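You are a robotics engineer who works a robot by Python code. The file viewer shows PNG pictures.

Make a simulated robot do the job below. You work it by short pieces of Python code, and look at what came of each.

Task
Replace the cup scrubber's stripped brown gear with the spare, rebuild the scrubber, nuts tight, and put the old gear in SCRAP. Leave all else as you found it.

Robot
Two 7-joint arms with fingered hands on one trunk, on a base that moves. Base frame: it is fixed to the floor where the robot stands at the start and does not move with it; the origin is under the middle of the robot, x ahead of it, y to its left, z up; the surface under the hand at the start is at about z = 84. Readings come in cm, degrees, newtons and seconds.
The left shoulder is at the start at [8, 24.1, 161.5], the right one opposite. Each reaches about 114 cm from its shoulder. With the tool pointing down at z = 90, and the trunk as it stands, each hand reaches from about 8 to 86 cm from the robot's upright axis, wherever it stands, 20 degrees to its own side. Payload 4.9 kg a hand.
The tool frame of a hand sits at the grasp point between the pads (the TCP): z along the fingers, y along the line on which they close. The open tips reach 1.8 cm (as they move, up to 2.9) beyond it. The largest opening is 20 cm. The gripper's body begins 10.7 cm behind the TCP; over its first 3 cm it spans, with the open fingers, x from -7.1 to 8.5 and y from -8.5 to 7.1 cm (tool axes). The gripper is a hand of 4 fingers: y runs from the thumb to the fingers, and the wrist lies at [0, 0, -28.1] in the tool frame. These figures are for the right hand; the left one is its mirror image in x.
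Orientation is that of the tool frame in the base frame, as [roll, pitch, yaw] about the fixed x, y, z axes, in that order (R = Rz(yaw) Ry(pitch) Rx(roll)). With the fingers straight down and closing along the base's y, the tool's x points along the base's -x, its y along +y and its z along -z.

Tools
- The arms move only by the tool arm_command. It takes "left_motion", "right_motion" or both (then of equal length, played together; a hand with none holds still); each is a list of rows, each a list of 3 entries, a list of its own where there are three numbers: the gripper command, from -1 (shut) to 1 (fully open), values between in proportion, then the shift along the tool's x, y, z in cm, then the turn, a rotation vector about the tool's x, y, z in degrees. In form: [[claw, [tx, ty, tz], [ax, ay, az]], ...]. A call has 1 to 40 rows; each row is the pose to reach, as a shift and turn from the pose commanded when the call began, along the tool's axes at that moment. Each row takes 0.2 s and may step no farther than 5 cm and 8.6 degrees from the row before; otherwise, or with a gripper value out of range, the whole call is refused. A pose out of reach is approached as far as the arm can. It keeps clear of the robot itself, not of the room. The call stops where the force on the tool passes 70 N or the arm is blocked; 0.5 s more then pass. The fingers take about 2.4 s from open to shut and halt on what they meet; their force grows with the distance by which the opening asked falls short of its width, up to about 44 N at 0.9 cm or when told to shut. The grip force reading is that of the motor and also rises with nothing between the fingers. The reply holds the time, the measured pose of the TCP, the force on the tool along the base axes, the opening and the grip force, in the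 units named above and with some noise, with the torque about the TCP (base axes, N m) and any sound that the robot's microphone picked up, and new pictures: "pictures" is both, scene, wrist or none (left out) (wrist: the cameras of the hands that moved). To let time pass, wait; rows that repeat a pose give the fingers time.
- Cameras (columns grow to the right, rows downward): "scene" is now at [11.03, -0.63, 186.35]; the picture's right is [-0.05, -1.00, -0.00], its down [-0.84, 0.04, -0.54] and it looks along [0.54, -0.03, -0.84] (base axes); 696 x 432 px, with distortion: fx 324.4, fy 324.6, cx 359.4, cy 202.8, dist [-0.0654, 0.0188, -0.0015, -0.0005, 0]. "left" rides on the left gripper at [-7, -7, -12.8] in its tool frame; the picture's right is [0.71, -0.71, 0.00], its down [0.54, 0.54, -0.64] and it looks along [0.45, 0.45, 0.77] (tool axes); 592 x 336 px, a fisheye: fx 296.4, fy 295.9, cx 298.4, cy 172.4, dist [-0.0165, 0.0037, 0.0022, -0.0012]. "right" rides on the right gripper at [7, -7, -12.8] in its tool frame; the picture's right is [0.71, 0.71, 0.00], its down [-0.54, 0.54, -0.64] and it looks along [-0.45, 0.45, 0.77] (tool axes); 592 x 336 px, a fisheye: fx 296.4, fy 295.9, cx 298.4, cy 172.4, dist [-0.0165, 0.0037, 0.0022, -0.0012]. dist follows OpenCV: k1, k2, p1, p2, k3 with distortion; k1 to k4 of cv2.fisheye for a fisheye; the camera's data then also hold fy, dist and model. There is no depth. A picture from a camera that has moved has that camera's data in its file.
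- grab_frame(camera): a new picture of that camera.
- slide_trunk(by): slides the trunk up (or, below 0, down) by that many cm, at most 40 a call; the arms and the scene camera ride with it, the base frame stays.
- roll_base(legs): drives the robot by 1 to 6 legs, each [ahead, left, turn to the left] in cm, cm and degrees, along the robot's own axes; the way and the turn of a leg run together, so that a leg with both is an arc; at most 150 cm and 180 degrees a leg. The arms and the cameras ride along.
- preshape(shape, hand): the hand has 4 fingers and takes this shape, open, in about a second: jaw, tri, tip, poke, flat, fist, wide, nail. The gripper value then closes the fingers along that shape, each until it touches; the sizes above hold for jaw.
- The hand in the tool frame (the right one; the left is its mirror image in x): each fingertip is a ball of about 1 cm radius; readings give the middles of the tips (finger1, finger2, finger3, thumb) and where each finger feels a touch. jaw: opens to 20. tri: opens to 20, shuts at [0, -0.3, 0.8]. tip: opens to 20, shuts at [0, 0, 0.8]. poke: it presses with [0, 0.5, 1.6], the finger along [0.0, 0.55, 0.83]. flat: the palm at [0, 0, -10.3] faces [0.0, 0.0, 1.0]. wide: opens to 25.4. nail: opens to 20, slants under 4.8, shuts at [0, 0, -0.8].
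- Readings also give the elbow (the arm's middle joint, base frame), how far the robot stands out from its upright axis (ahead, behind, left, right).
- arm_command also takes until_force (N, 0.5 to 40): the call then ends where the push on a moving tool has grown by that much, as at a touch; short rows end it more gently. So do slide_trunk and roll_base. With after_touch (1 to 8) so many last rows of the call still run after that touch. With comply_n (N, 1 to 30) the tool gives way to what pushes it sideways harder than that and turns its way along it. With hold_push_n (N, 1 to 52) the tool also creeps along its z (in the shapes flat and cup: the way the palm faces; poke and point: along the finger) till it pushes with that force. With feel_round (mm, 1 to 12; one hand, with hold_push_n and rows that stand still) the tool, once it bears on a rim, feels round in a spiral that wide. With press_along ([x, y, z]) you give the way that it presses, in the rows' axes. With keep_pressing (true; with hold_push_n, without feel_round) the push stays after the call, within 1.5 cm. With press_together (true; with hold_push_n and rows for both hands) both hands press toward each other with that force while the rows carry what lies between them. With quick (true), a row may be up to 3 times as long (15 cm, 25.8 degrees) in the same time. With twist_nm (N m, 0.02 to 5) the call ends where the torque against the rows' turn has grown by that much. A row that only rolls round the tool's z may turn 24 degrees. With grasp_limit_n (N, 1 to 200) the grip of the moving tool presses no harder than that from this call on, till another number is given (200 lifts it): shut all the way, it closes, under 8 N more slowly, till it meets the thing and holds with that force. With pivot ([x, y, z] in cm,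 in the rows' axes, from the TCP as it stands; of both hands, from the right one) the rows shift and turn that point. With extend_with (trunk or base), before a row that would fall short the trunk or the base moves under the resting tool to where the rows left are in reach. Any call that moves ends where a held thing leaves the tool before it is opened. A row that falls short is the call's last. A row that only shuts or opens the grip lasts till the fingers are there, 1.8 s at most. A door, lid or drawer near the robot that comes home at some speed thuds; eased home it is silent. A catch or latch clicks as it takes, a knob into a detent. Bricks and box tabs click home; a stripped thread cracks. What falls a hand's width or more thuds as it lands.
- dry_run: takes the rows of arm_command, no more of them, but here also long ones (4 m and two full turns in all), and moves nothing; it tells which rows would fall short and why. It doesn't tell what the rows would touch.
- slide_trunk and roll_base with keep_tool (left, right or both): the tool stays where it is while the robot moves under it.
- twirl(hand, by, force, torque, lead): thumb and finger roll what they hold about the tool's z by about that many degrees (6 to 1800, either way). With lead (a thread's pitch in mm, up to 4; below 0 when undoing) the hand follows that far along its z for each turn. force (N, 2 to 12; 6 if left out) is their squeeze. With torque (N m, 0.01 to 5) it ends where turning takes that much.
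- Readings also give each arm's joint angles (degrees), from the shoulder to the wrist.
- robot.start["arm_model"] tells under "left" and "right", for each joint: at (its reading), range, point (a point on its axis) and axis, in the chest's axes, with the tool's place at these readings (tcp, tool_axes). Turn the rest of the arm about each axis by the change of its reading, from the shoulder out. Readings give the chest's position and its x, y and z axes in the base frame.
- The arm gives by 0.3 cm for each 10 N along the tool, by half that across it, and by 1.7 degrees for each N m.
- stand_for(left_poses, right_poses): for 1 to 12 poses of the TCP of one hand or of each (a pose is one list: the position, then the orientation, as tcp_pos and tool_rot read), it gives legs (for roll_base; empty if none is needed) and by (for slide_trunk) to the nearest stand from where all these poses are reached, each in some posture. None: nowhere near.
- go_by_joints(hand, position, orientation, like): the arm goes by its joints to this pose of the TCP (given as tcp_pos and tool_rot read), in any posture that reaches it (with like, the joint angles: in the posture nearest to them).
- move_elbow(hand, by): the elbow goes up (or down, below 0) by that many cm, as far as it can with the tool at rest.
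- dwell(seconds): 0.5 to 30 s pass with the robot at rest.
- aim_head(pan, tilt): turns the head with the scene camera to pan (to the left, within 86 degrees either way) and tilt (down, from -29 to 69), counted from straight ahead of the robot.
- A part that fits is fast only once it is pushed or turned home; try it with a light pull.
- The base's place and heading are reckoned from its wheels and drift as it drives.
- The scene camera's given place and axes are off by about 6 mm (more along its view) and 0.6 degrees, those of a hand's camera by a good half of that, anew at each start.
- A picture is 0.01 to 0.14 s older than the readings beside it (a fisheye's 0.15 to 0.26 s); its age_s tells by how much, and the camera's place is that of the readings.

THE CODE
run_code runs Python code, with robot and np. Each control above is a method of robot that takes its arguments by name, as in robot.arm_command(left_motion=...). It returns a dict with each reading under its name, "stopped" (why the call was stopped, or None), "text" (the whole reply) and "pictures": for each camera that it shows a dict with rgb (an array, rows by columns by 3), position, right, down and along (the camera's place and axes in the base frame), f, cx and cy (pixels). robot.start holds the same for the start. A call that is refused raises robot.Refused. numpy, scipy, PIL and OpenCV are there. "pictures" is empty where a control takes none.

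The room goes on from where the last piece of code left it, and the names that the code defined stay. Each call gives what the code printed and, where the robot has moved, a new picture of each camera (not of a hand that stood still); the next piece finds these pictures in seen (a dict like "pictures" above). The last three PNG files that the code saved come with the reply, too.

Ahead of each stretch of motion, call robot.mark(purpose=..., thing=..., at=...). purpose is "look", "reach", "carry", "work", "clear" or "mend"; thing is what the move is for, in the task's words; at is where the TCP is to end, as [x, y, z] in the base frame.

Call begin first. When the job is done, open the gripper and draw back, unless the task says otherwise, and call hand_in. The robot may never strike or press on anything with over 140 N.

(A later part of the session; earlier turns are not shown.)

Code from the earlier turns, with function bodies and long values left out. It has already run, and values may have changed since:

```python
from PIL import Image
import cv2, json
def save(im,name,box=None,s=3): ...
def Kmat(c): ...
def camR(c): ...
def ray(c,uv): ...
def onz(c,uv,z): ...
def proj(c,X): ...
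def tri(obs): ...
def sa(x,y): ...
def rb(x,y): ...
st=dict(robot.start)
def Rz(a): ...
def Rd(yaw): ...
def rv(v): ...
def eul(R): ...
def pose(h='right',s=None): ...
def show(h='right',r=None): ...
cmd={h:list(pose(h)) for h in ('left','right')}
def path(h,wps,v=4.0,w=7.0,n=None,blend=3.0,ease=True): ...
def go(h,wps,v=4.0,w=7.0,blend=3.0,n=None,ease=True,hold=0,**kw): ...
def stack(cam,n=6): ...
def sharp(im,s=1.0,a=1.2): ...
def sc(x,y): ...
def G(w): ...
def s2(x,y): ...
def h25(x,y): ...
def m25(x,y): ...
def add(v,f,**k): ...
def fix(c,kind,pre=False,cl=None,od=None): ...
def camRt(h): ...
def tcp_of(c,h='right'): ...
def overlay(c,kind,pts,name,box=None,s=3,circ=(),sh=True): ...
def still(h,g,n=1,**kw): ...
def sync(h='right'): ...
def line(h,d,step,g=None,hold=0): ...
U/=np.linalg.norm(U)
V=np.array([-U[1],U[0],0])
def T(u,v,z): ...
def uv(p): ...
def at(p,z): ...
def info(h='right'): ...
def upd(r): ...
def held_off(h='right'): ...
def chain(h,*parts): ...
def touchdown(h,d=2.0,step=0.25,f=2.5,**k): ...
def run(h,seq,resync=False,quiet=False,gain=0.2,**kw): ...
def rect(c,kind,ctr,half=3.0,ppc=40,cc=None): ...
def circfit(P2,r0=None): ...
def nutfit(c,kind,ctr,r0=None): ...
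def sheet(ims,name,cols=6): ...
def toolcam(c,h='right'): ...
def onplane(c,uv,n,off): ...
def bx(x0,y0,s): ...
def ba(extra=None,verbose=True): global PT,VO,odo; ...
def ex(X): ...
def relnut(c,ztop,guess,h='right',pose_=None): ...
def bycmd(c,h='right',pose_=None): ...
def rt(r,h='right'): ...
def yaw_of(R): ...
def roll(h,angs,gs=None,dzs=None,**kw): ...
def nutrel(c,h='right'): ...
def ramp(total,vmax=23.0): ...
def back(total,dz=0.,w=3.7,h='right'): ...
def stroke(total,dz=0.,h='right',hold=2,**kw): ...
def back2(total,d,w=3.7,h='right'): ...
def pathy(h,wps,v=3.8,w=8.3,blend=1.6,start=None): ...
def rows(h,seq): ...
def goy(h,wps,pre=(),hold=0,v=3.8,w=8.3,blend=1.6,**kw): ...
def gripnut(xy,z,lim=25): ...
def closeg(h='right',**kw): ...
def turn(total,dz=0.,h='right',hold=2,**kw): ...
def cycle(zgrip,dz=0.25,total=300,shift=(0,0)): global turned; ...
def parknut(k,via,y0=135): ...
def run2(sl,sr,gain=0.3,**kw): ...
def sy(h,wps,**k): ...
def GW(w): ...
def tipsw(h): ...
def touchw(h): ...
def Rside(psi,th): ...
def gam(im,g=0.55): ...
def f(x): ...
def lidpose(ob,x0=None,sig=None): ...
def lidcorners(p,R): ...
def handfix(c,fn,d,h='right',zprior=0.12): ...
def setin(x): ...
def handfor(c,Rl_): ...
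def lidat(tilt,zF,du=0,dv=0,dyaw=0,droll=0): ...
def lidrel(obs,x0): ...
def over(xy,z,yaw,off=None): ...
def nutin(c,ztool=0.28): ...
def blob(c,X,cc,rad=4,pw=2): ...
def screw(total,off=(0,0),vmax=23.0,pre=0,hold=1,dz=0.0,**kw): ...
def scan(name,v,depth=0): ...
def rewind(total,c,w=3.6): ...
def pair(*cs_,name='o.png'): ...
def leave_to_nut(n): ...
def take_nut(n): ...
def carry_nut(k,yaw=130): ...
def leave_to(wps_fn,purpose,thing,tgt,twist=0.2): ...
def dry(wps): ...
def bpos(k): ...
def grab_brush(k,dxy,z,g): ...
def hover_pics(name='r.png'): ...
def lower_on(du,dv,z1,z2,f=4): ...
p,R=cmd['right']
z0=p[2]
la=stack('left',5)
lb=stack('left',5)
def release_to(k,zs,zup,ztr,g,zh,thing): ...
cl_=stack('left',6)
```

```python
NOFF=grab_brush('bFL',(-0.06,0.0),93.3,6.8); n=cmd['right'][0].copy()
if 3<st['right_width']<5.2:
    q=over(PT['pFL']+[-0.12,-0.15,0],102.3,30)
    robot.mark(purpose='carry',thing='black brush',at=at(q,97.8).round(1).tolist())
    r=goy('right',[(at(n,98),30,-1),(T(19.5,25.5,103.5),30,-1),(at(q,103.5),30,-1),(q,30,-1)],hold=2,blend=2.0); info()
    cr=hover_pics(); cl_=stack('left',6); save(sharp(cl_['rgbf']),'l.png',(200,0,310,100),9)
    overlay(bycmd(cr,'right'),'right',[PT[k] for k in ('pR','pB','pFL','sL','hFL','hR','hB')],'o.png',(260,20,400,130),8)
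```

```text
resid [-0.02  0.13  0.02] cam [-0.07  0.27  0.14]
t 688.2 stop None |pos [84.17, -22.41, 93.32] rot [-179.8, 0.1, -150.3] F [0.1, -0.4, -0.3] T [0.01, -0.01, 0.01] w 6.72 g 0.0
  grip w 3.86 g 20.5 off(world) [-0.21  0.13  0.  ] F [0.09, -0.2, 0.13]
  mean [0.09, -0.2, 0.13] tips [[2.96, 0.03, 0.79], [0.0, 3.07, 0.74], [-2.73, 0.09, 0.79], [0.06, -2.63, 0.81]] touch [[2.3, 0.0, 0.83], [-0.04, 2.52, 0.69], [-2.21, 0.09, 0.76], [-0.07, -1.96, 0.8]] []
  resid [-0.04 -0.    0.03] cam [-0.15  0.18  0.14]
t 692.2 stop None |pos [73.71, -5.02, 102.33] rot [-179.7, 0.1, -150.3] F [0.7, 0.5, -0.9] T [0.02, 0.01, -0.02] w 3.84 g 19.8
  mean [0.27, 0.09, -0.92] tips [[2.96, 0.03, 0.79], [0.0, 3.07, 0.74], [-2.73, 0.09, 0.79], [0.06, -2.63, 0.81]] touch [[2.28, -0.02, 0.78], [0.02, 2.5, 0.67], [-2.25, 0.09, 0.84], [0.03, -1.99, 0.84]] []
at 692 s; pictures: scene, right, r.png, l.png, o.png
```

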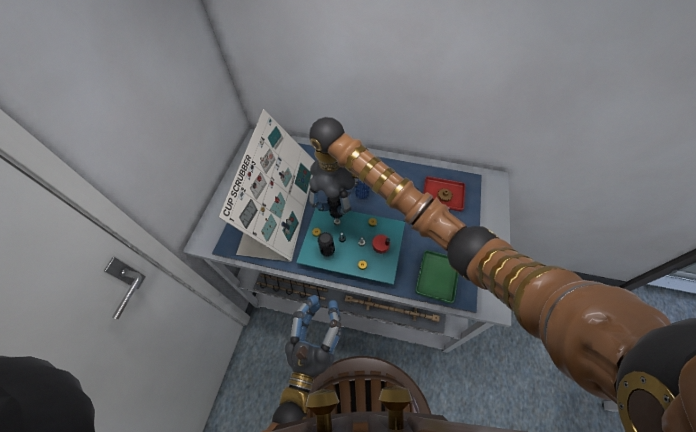

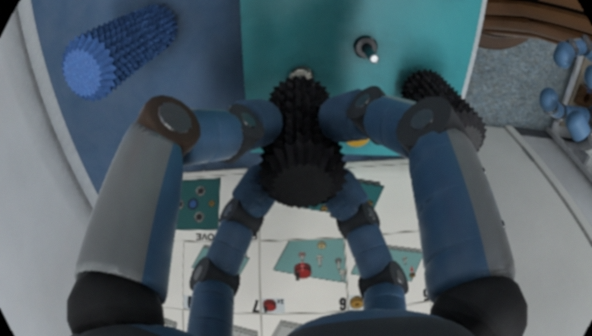

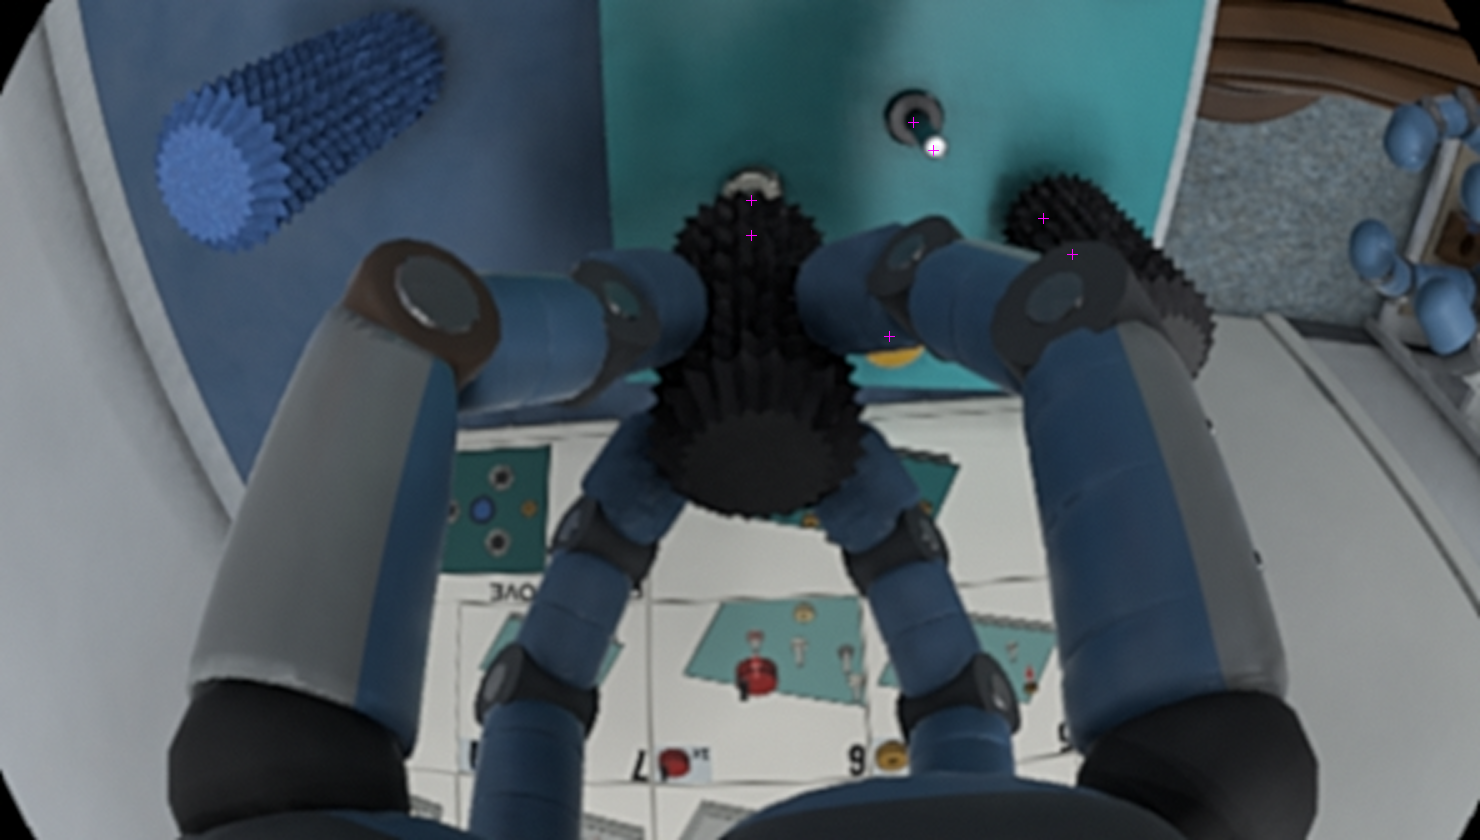

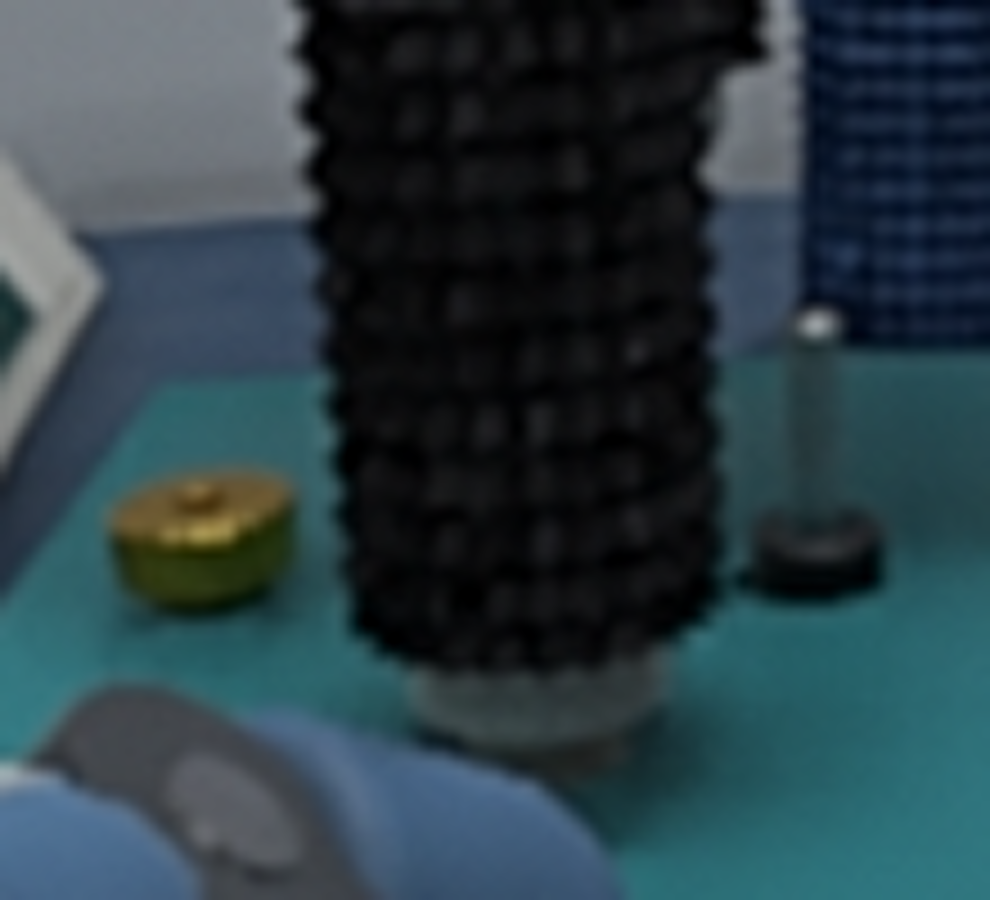

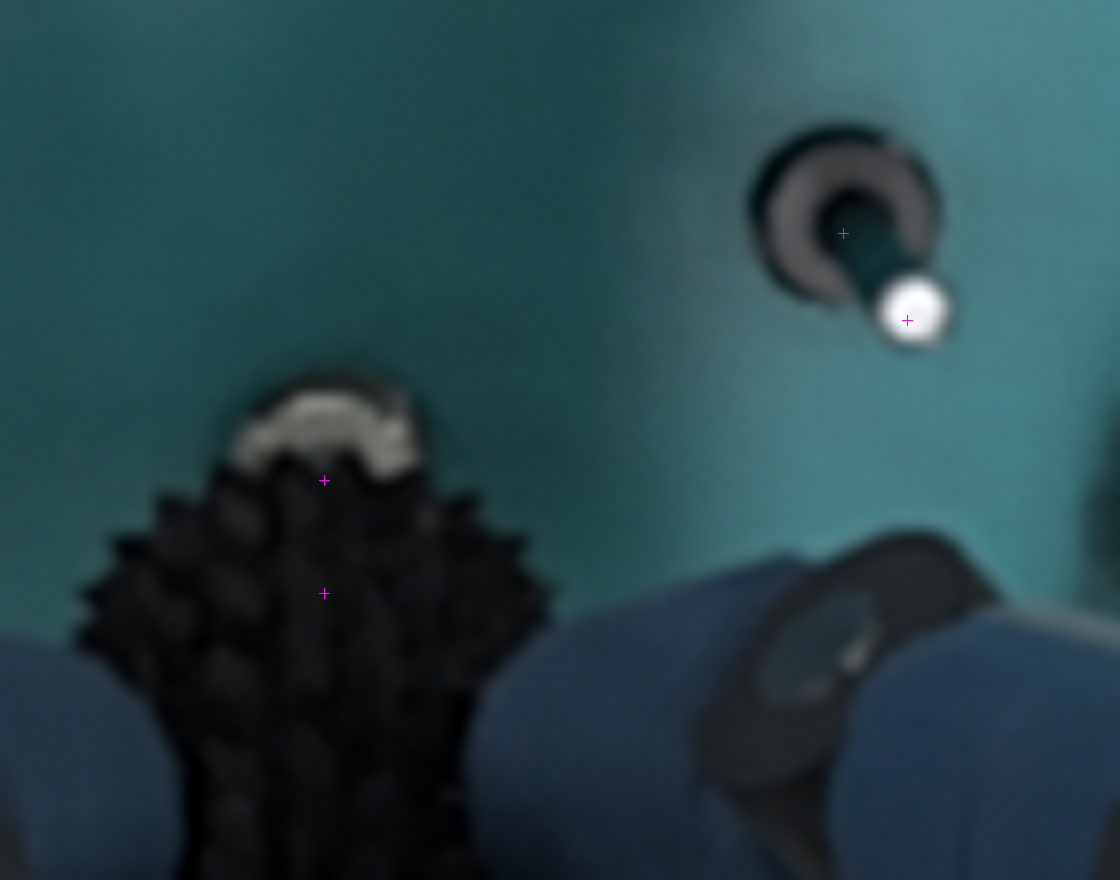

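```python
p,R=cmd['right']; cc=fix(bycmd(cr,'right'),'right'); fo=bx(260,20,8)
ring=[(80,595),(112,543),(160,497),(213,470),(285,452),(352,458),(415,472),(480,495),(527,543),(555,592)]
for dz in (7.0,7.3,7.6):
    X=onz(cc,[fo(*e) for e in ring],p[2]-dz); cxy,rr,er=circfit(X[:,:2],None); c2,_,e2=circfit(X[:,:2],2.3); print(dz,uv(at(cxy,0))[:2],round(rr,2),round(er,3),uv(at(c2,0))[:2],round(e2,3))
print('grip',uv(p+R@held_off())[:2],'tcp',uv(p)[:2])
print('pB',uv(onz(cc,fo(915,311),92.83))-uv(PT['pB']),'hB',uv(onz(cc,fo(851,222),89.6))-uv(PT['hB']))
hub=[(232,455),(262,413),(325,390),(390,413),(416,455)]
X=onz(cc,[fo(*e) for e in hub],89.6); print('hub',uv(at(circfit(X[:,:2],0.9)[0],0))[:2],'model',uv(PT['hFL'])[:2])
cs=stack('scene',10); save(gam(sharp(cs['rgbf'])),'s.png',(315,190,360,235),20)
```

```text
7.0 [ 8.86 16.83] 2.4 0.011 [ 8.96 16.88] 0.012
7.3 [ 8.71 16.83] 2.44 0.012 [ 8.84 16.9 ] 0.013
7.6 [ 8.56 16.82] 2.48 0.012 [ 8.79 16.77] 0.044
grip [ 8.87 16.67] tcp [ 8.94 16.91]
pB [ 0.11 -0.07  0.  ] hB [ 0.15 -0.06  0.05]
hub [ 8.94 16.79] model [ 8.7  16.77]
at 692 s; pictures: s.png
```

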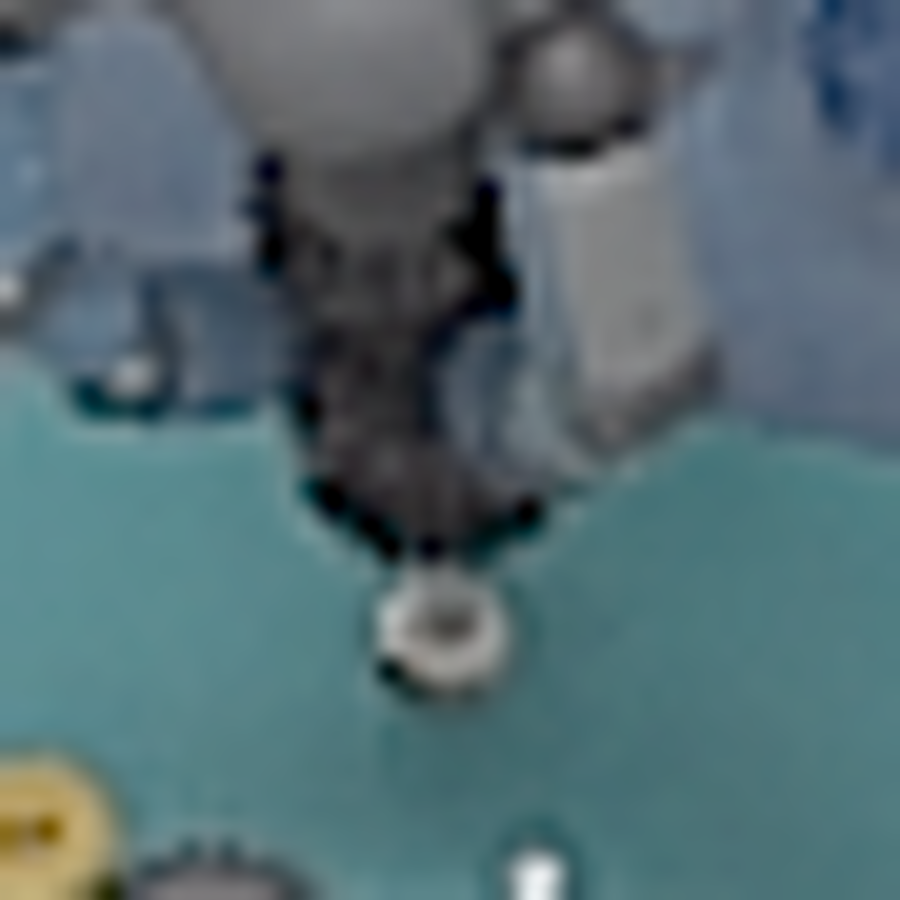

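```python
r=lower_on(-0.17,-0.1,101.1,97.5)
cr=stack('right',3); save(sharp(cr['rgbf']),'r.png',(220,40,400,220),5)
```

```text
t 695.9 stop stopped in row 14 (right hand): the force on the tool changed by as much as was asked; the commanded pose now lies on the row's line, as far along as the tool got |pos [73.8, -4.61, 97.75] rot [-179.9, 0.0, -150.3] F [-0.7, 0.3, 1.1] T [0.05, 0.05, 0.03] w 3.82 g 20.2
  mean None tips [[2.87, -0.01, 0.75], [-0.04, 2.88, 0.63], [-2.67, -0.13, 0.63], [0.0, -2.5, 0.73]] touch [[2.33, 0.12, 0.66], [0.04, 2.4, 0.57], [-2.18, 0.05, 0.74], [0.02, -1.95, 0.69]] []
[73.68 -4.81 97.7 ]
at 696 s; pictures: scene, right, r.png
```

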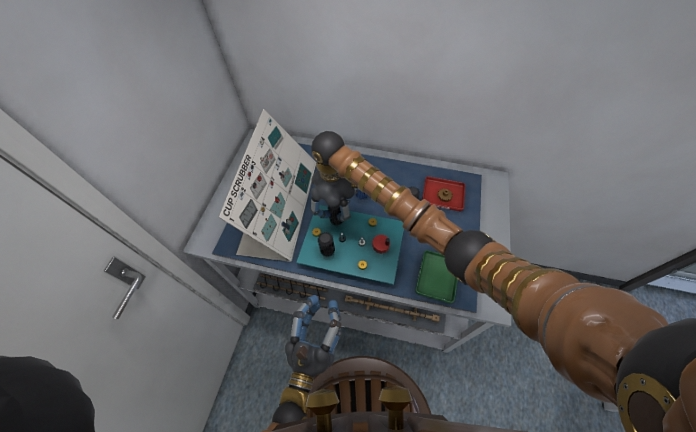

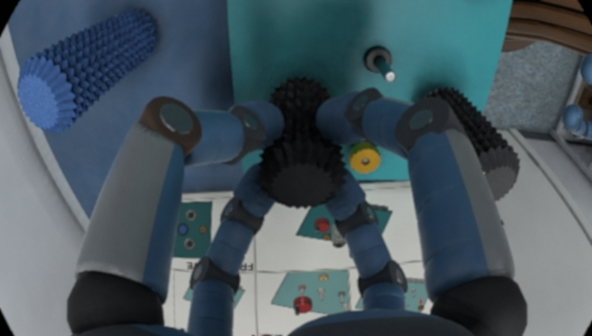

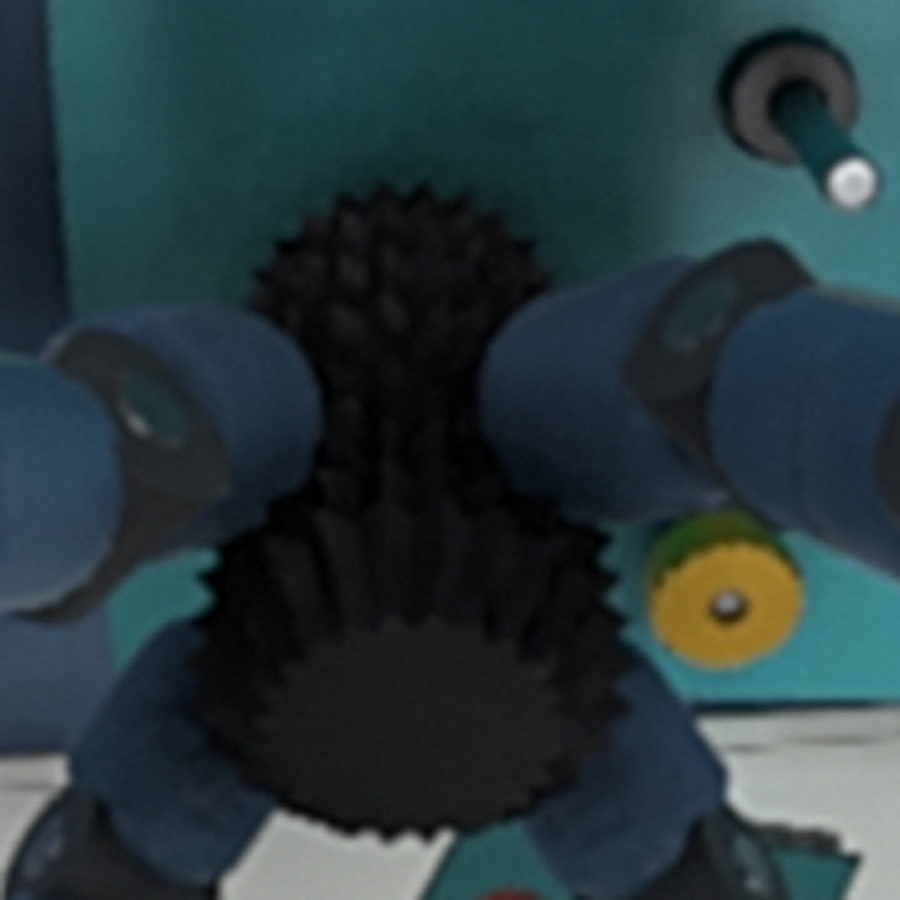

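```python
def press(d=0.45):
    p,R=cmd['right']; z0=p[2]
    run('right',[(at(p,z0-x),R,-1) for x in (d/2,d,d,d)],gain=0); print('   press',st['right_mean force'],st['right_tcp_pos']); return z0
robot.mark(purpose='work',thing='black brush',at=cmd['right'][0].round(1).tolist())
z0=press()
if abs(st['right_tcp_pos'][2]-97.7)<0.3: cr=release_to('bR',z0-0.05,102.5,103,6.8,96.5,'black brush')
```

```text
t 696.8 stop None |pos [73.85, -4.63, 97.7] rot [-179.9, 0.1, -150.3] F [-1.8, -0.7, 8.4] T [0.01, 0.13, 0.02] w 3.84 g 20.5
   press [-1.3, -0.71, 8.66] [73.85, -4.63, 97.7]
  resid [ 0.07 -0.06  0.1 ] cam [-0.02  0.09  0.14]
t 701.4 stop None |pos [81.04, -30.97, 96.6] rot [-179.9, 0.1, -150.3] F [0.1, 0.9, -0.1] T [-0.02, 0.03, -0.01] w 6.88 g 0.0
at 701 s; pictures: scene, right, r.png
```

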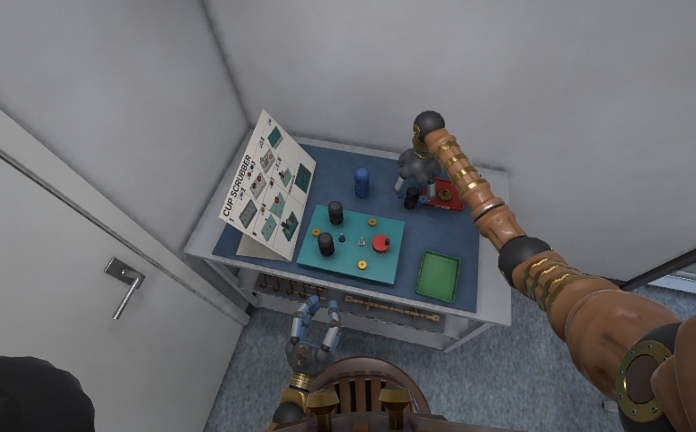

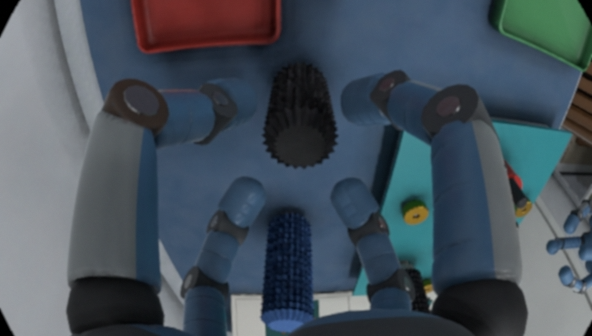

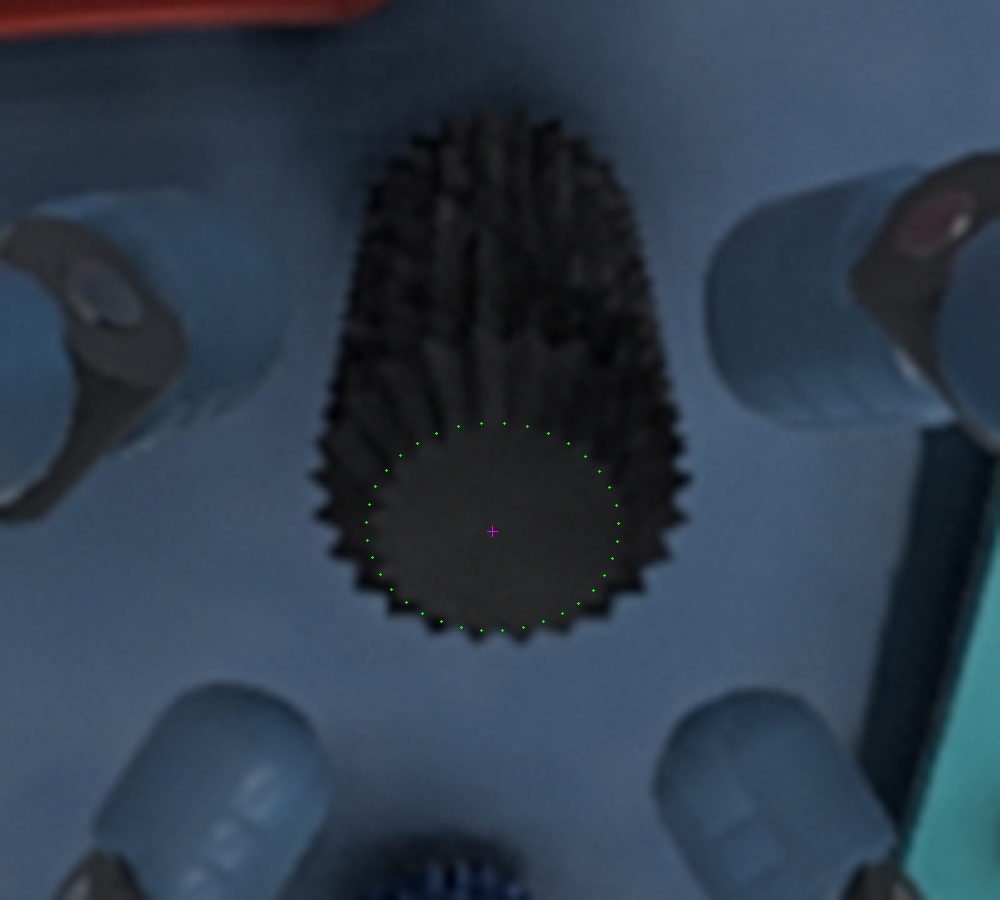

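```python
NOFF=grab_brush('bR',(-0.14,0.12),93.3,6.8); n=cmd['right'][0].copy()
if 3<st['right_width']<5.2:
    q=over(PT['pR']+[-0.1,-0.05,0],102.3,30)
    robot.mark(purpose='carry',thing='black brush',at=at(q,97.75).round(1).tolist())
    r=goy('right',[(at(n,98),30,-1),(T(27.5,25.5,103.5),30,-1),(at(q,103.5),30,-1),(q,30,-1)],hold=2,blend=2.0); info()
    cr=hover_pics(); cl_=stack('left',6); save(sharp(cl_['rgbf']),'l.png',(290,0,400,100),9)
    overlay(bycmd(cr,'right'),'right',[PT[k] for k in ('pR','pB','pFL','sL','hFL','hR','hB','sF','sN')],'o.png',(230,20,370,130),8)
```

```text
resid [ 0.09 -0.05 -0.01] cam [-0.03  0.02 -0.03]
t 702.6 stop None |pos [80.93, -30.84, 93.29] rot [-179.8, 0.1, -150.2] F [-0.4, 0.3, 0.6] T [-0.01, 0.02, 0.02] w 6.88 g 0.1
  grip w 3.81 g 19.9 off(world) [-0.02 -0.02  0.  ] F [0.02, -0.15, 0.18]
  mean [0.02, -0.15, 0.18] tips [[3.0, 0.1, 0.86], [0.09, 2.92, 0.67], [-2.95, 0.04, 0.83], [0.01, -2.93, 0.79]] touch [[2.19, 0.14, 0.85], [-0.04, 2.19, 0.71], [-2.19, 0.1, 0.83], [0.04, -2.19, 0.87]] []
  resid [ 0.09  0.14 -0.13] cam [-0.04  0.21  0.11]
t 706.8 stop None |pos [65.5, -12.56, 102.17] rot [-179.7, 0.1, -150.3] F [0.4, 0.1, -0.2] T [-0.01, 0.05, 0.0] w 3.81 g 19.5
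  mean [-0.36, 0.23, -0.42] tips [[3.0, 0.1, 0.86], [0.09, 2.92, 0.67], [-2.95, 0.04, 0.83], [0.01, -2.93, 0.79]] touch [[2.19, 0.17, 0.8], [0.02, 2.21, 0.66], [-2.25, 0.07, 0.86], [-0.04, -2.26, 0.73]] []
at 707 s; pictures: scene, right, r.png, l.png, o.png
```

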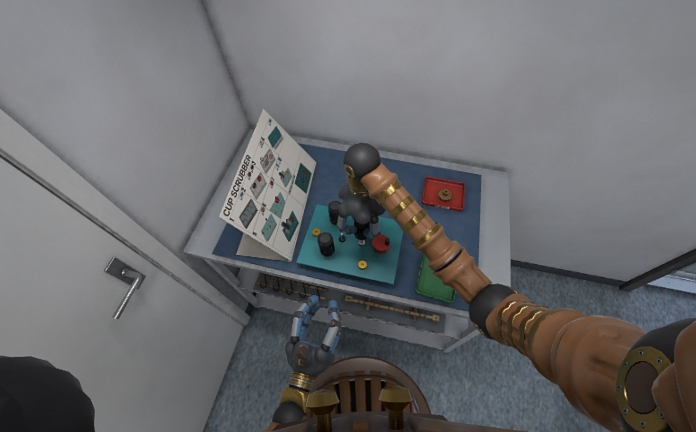

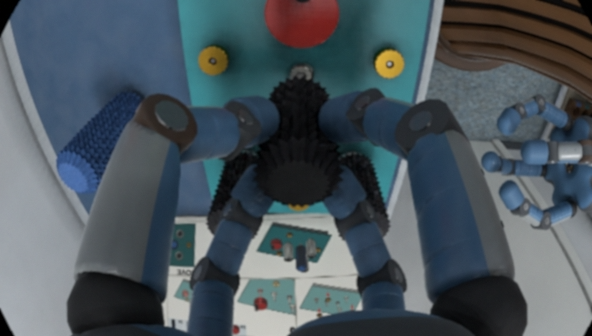

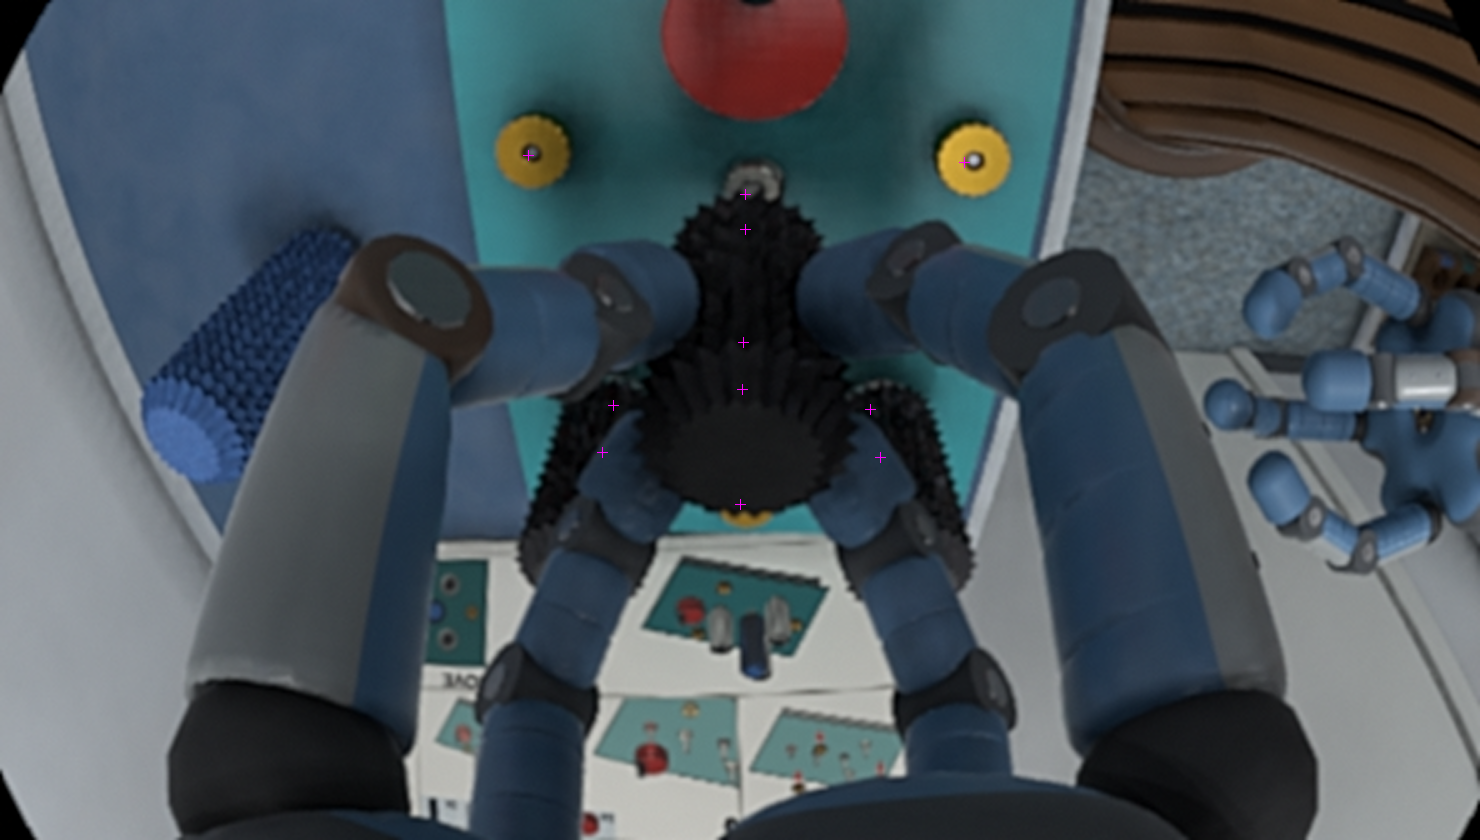

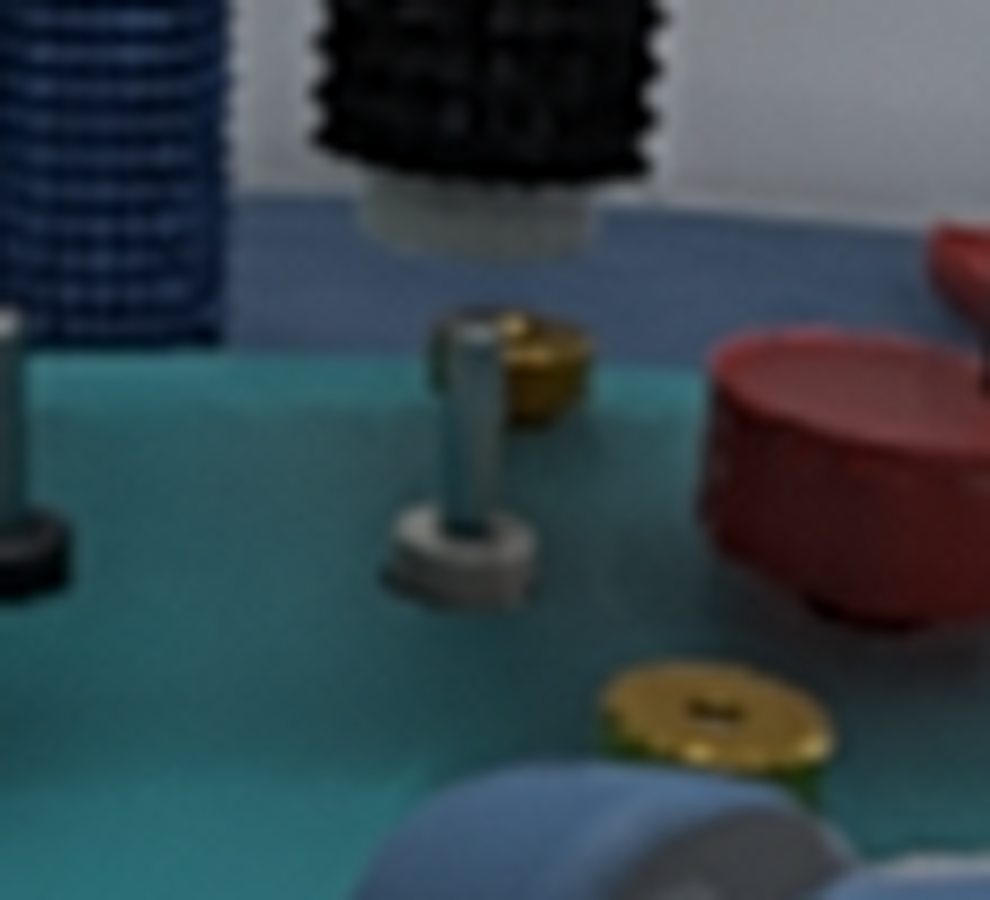

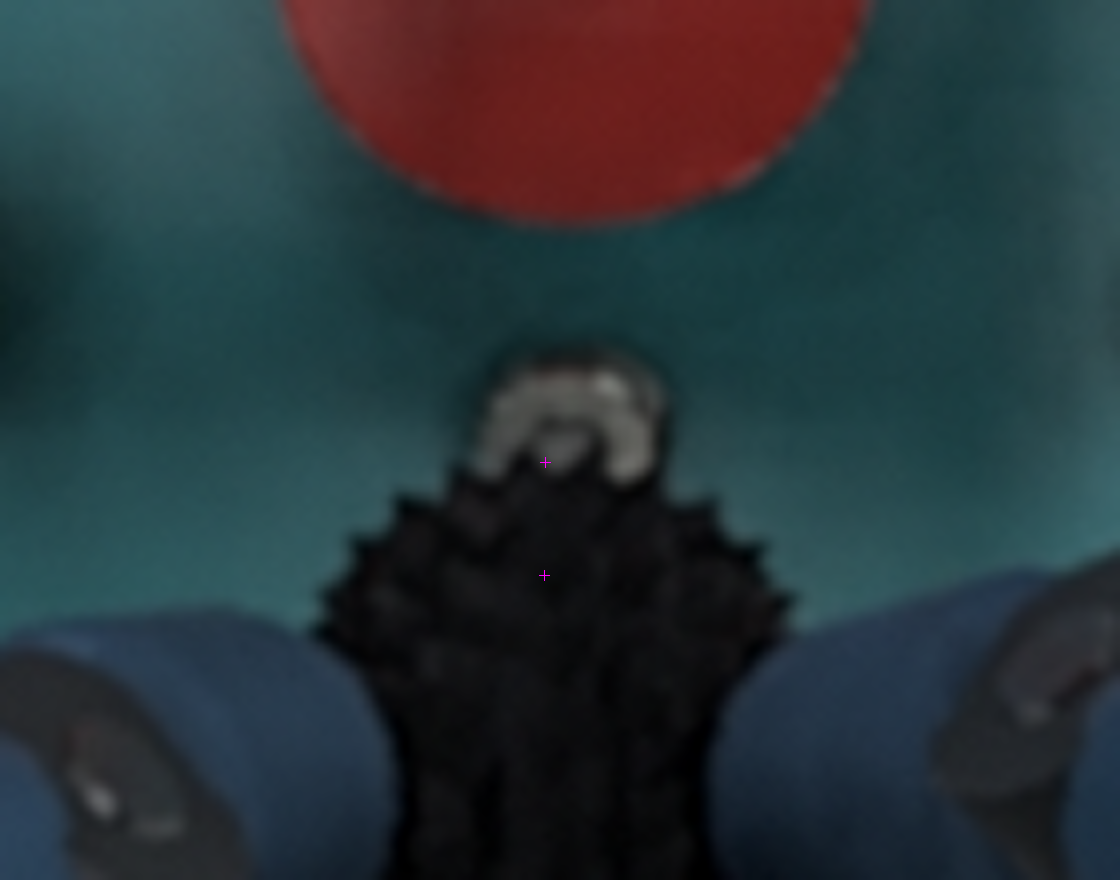

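```python
r=lower_on(0.02,-0.11,101.1,97.5)
if cmd['right'][0][2]<98.1:
    robot.mark(purpose='work',thing='black brush',at=cmd['right'][0].round(1).tolist()); z0=press()
cl_=stack('left',6); save(sharp(cl_['rgbf']),'l.png',(290,0,400,100),9)
```

```text
t 709.6 stop stopped in row 12 (right hand): the force on the tool changed by as much as was asked; the commanded pose now lies on the row's line, as far along as the tool got |pos [65.25, -12.73, 99.0] rot [-179.8, 0.1, -150.3] F [0.2, 0.2, -0.8] T [0.05, 0.02, 0.0] w 3.79 g 20.1
  mean None tips [[2.65, 0.08, 0.67], [0.06, 2.63, 0.55], [-2.49, -0.04, 0.67], [0.02, -2.61, 0.65]] touch [[2.17, 0.0, 0.64], [0.07, 2.25, 0.65], [-2.22, 0.08, 0.71], [-0.02, -2.21, 0.7]] []
[ 65.3  -12.65  99.04]
at 710 s; pictures: scene, right, l.png
```

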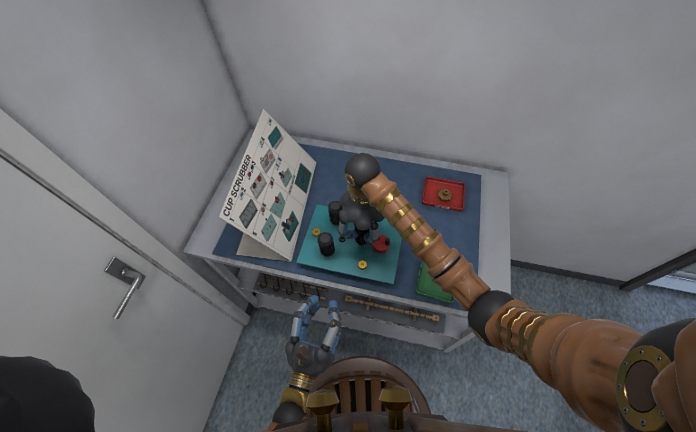

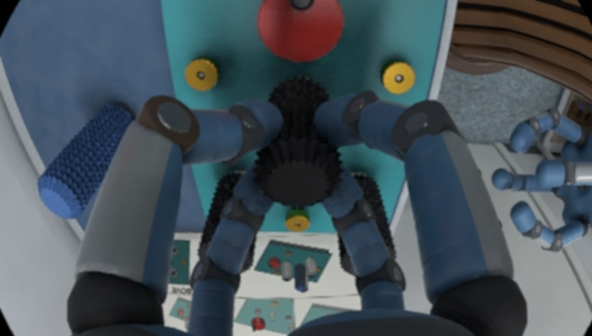

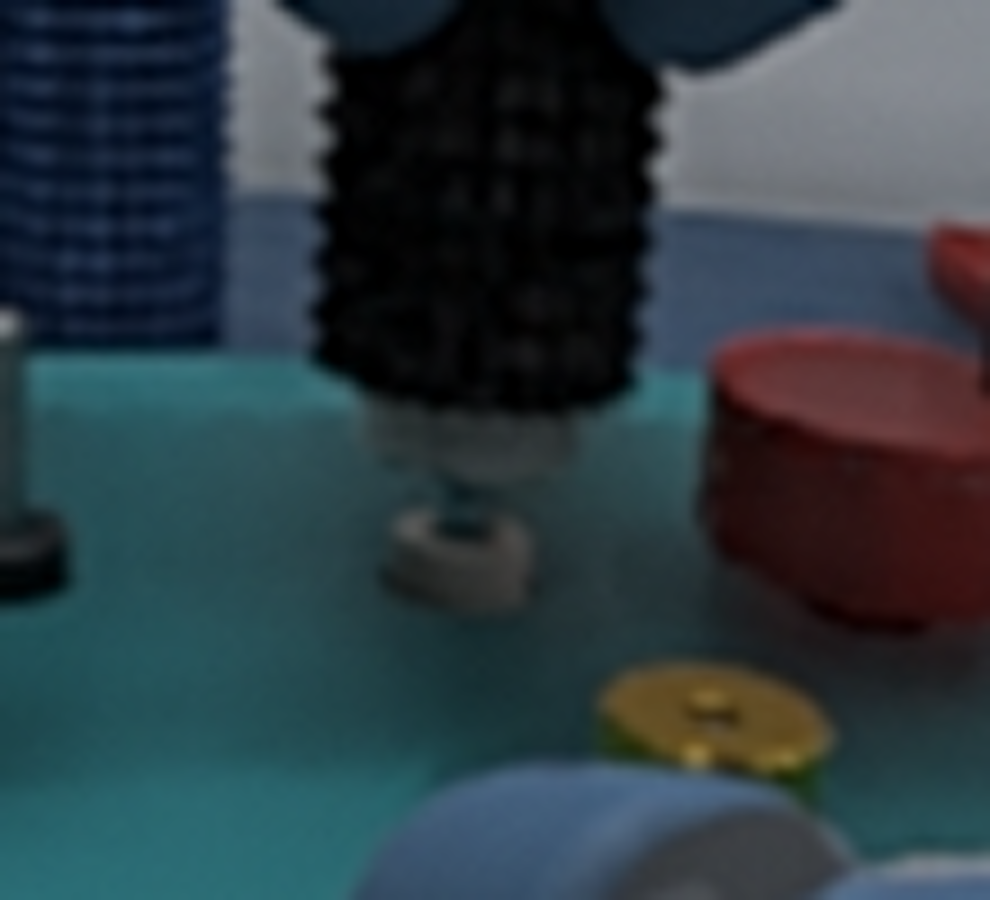

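```python
p,R=cmd['right']; q=p+[0.05,0.0,0]
r=run('right',[(at(q,z),R,-1) for z in (98.7,98.35,98.05,97.8,97.55,97.3)],until_force=6,gain=0); info(); print(cmd['right'][0])
if cmd['right'][0][2]<98.0:
    robot.mark(purpose='work',thing='black brush',at=cmd['right'][0].round(1).tolist()); z0=press(0.35)
cl_=stack('left',6); save(sharp(cl_['rgbf']),'l.png',(290,0,400,100),9)
```

```text
t 711.4 stop stopped in row 6 (right hand): the force on the tool changed by as much as was asked; the commanded pose now lies on the row's line, as far along as the tool got |pos [65.49, -12.57, 97.76] rot [-179.8, 0.1, -150.3] F [0.3, 0.4, 1.1] T [0.02, 0.0, -0.01] w 3.79 g 20.1
  mean None tips [[2.65, 0.08, 0.67], [0.06, 2.63, 0.55], [-2.49, -0.04, 0.67], [-0.02, -2.49, 0.72]] touch [[2.23, 0.04, 0.75], [-0.02, 2.27, 0.62], [-2.24, -0.06, 0.72], [-0.03, -2.17, 0.61]] []
[ 65.35 -12.65  97.78]
t 712.4 stop None |pos [65.49, -12.61, 97.72] rot [-179.8, 0.2, -150.2] F [0.6, 1.2, 10.6] T [0.02, 0.06, 0.0] w 3.8 g 19.6
   press [-0.22, 0.95, 9.47] [65.49, -12.61, 97.72]
at 712 s; pictures: scene, right, l.png
```

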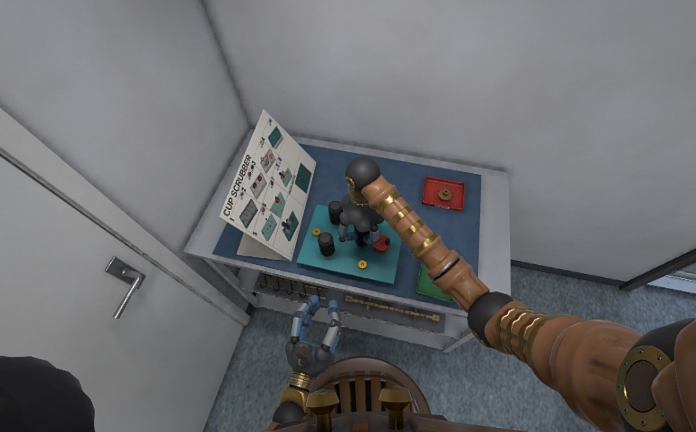

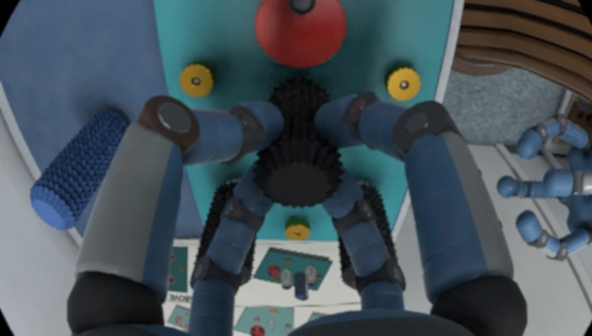

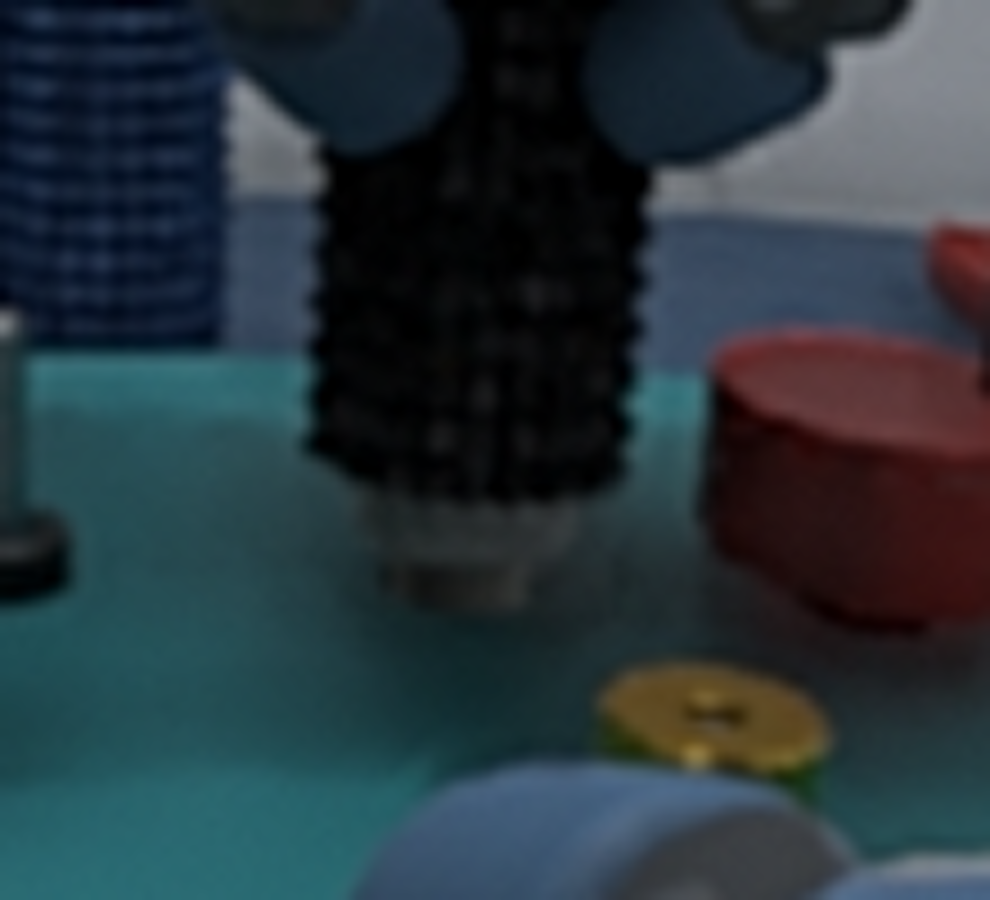

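```python
cr=release_to('blue',z0-0.05,102.5,103.5,7.2,100.45,'blue brush')
```

```text
resid [-0.13  0.07  0.12] cam [-0.25  0.06  0.21]
t 716.6 stop None |pos [86.77, -13.85, 100.57] rot [-179.8, 0.0, -150.3] F [-0.2, -0.3, 0.2] T [-0.02, 0.0, -0.03] w 7.22 g 0.0
at 717 s; pictures: scene, right, r.png
```

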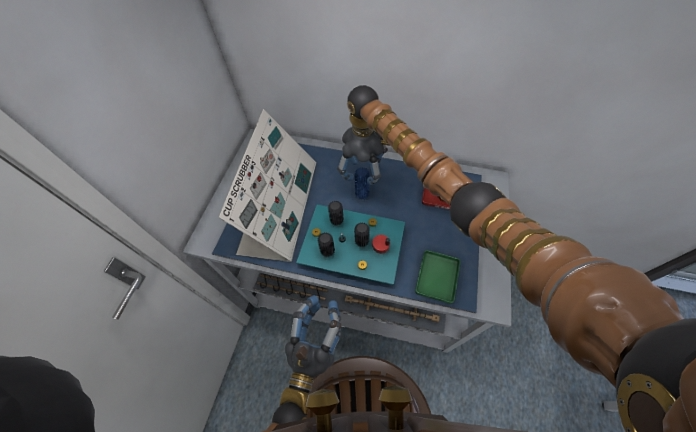

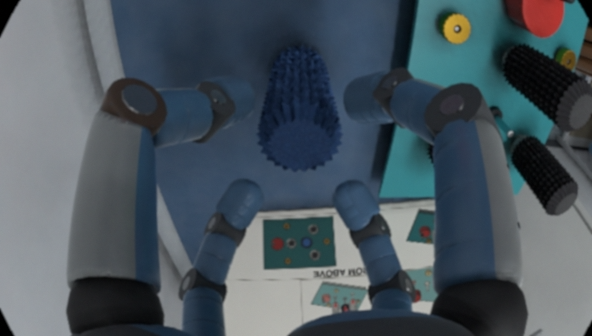

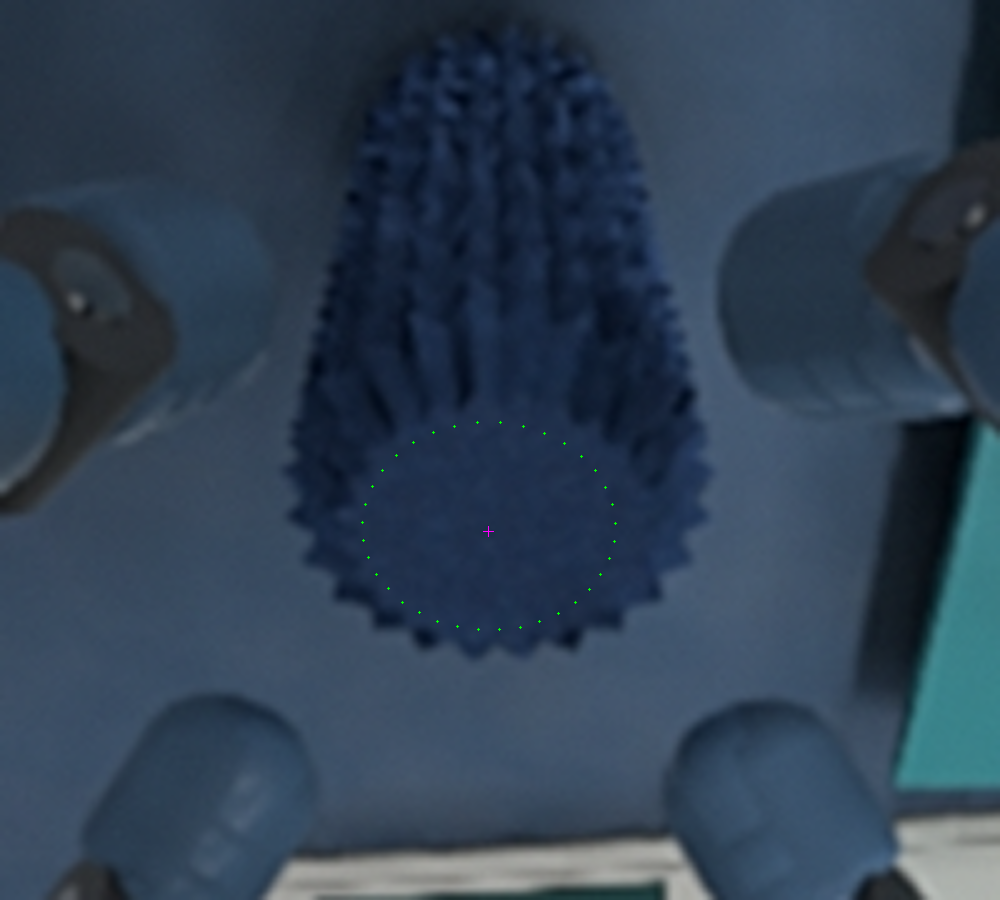

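```python
NOFF=grab_brush('blue',(-0.09,0.08),97.3,7.2); n=cmd['right'][0].copy()
if 3.5<st['right_width']<5.8:
    q=over(PT['pB']+[-0.15,-0.05,0],106.3,30)
    robot.mark(purpose='carry',thing='blue brush',at=at(q,101.75).round(1).tolist())
    r=goy('right',[(at(n,106),30,-1),(T(13.6,27,113.8),30,-1),(at(q,113.8),30,-1),(q,30,-1)],hold=2,blend=1.8); info()
    cr=hover_pics(); cl_=stack('left',6); save(gam(sharp(cl_['rgbf'])),'l.png',(240,0,350,100),9)
    overlay(bycmd(cr,'right'),'right',[PT[k] for k in ('pB','sL','hB','sF','sN')],'o.png',(230,0,370,110),8)
```

```text
resid [ 0.12  0.01 -0.08] cam [0.1  0.03 0.01]
t 717.7 stop None |pos [86.89, -13.82, 97.22] rot [-179.8, 0.1, -150.3] F [-0.1, 0.1, -0.3] T [-0.02, -0.03, -0.01] w 7.22 g 0.0
  grip w 4.69 g 19.6 off(world) [0.1  0.24 0.  ] F [0.05, -0.08, 0.12]
  mean [0.05, -0.08, 0.12] tips [[2.98, -0.03, 0.73], [0.07, 3.35, 0.69], [-3.39, 0.08, 0.63], [0.05, -3.03, 0.71]] touch [[2.46, 0.14, 0.72], [-0.03, 2.68, 0.69], [-2.66, 0.05, 0.76], [0.01, -2.37, 0.62]] []
  resid [ 0.15  0.08 -0.05] cam [0.07 0.07 0.03]
t 722.9 stop None |pos [67.17, -6.57, 106.25] rot [-179.8, 0.1, -150.3] F [0.3, -0.7, -1.7] T [0.01, 0.0, 0.0] w 4.69 g 19.8
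  mean [0.23, -0.01, -0.77] tips [[2.98, -0.03, 0.73], [0.07, 3.35, 0.69], [-3.39, 0.08, 0.63], [0.05, -3.03, 0.71]] touch [[2.49, 0.06, 0.71], [-0.04, 2.68, 0.69], [-2.7, -0.03, 0.7], [0.0, -2.31, 0.82]] []
at 723 s; pictures: scene, right, r.png, l.png, o.png
```

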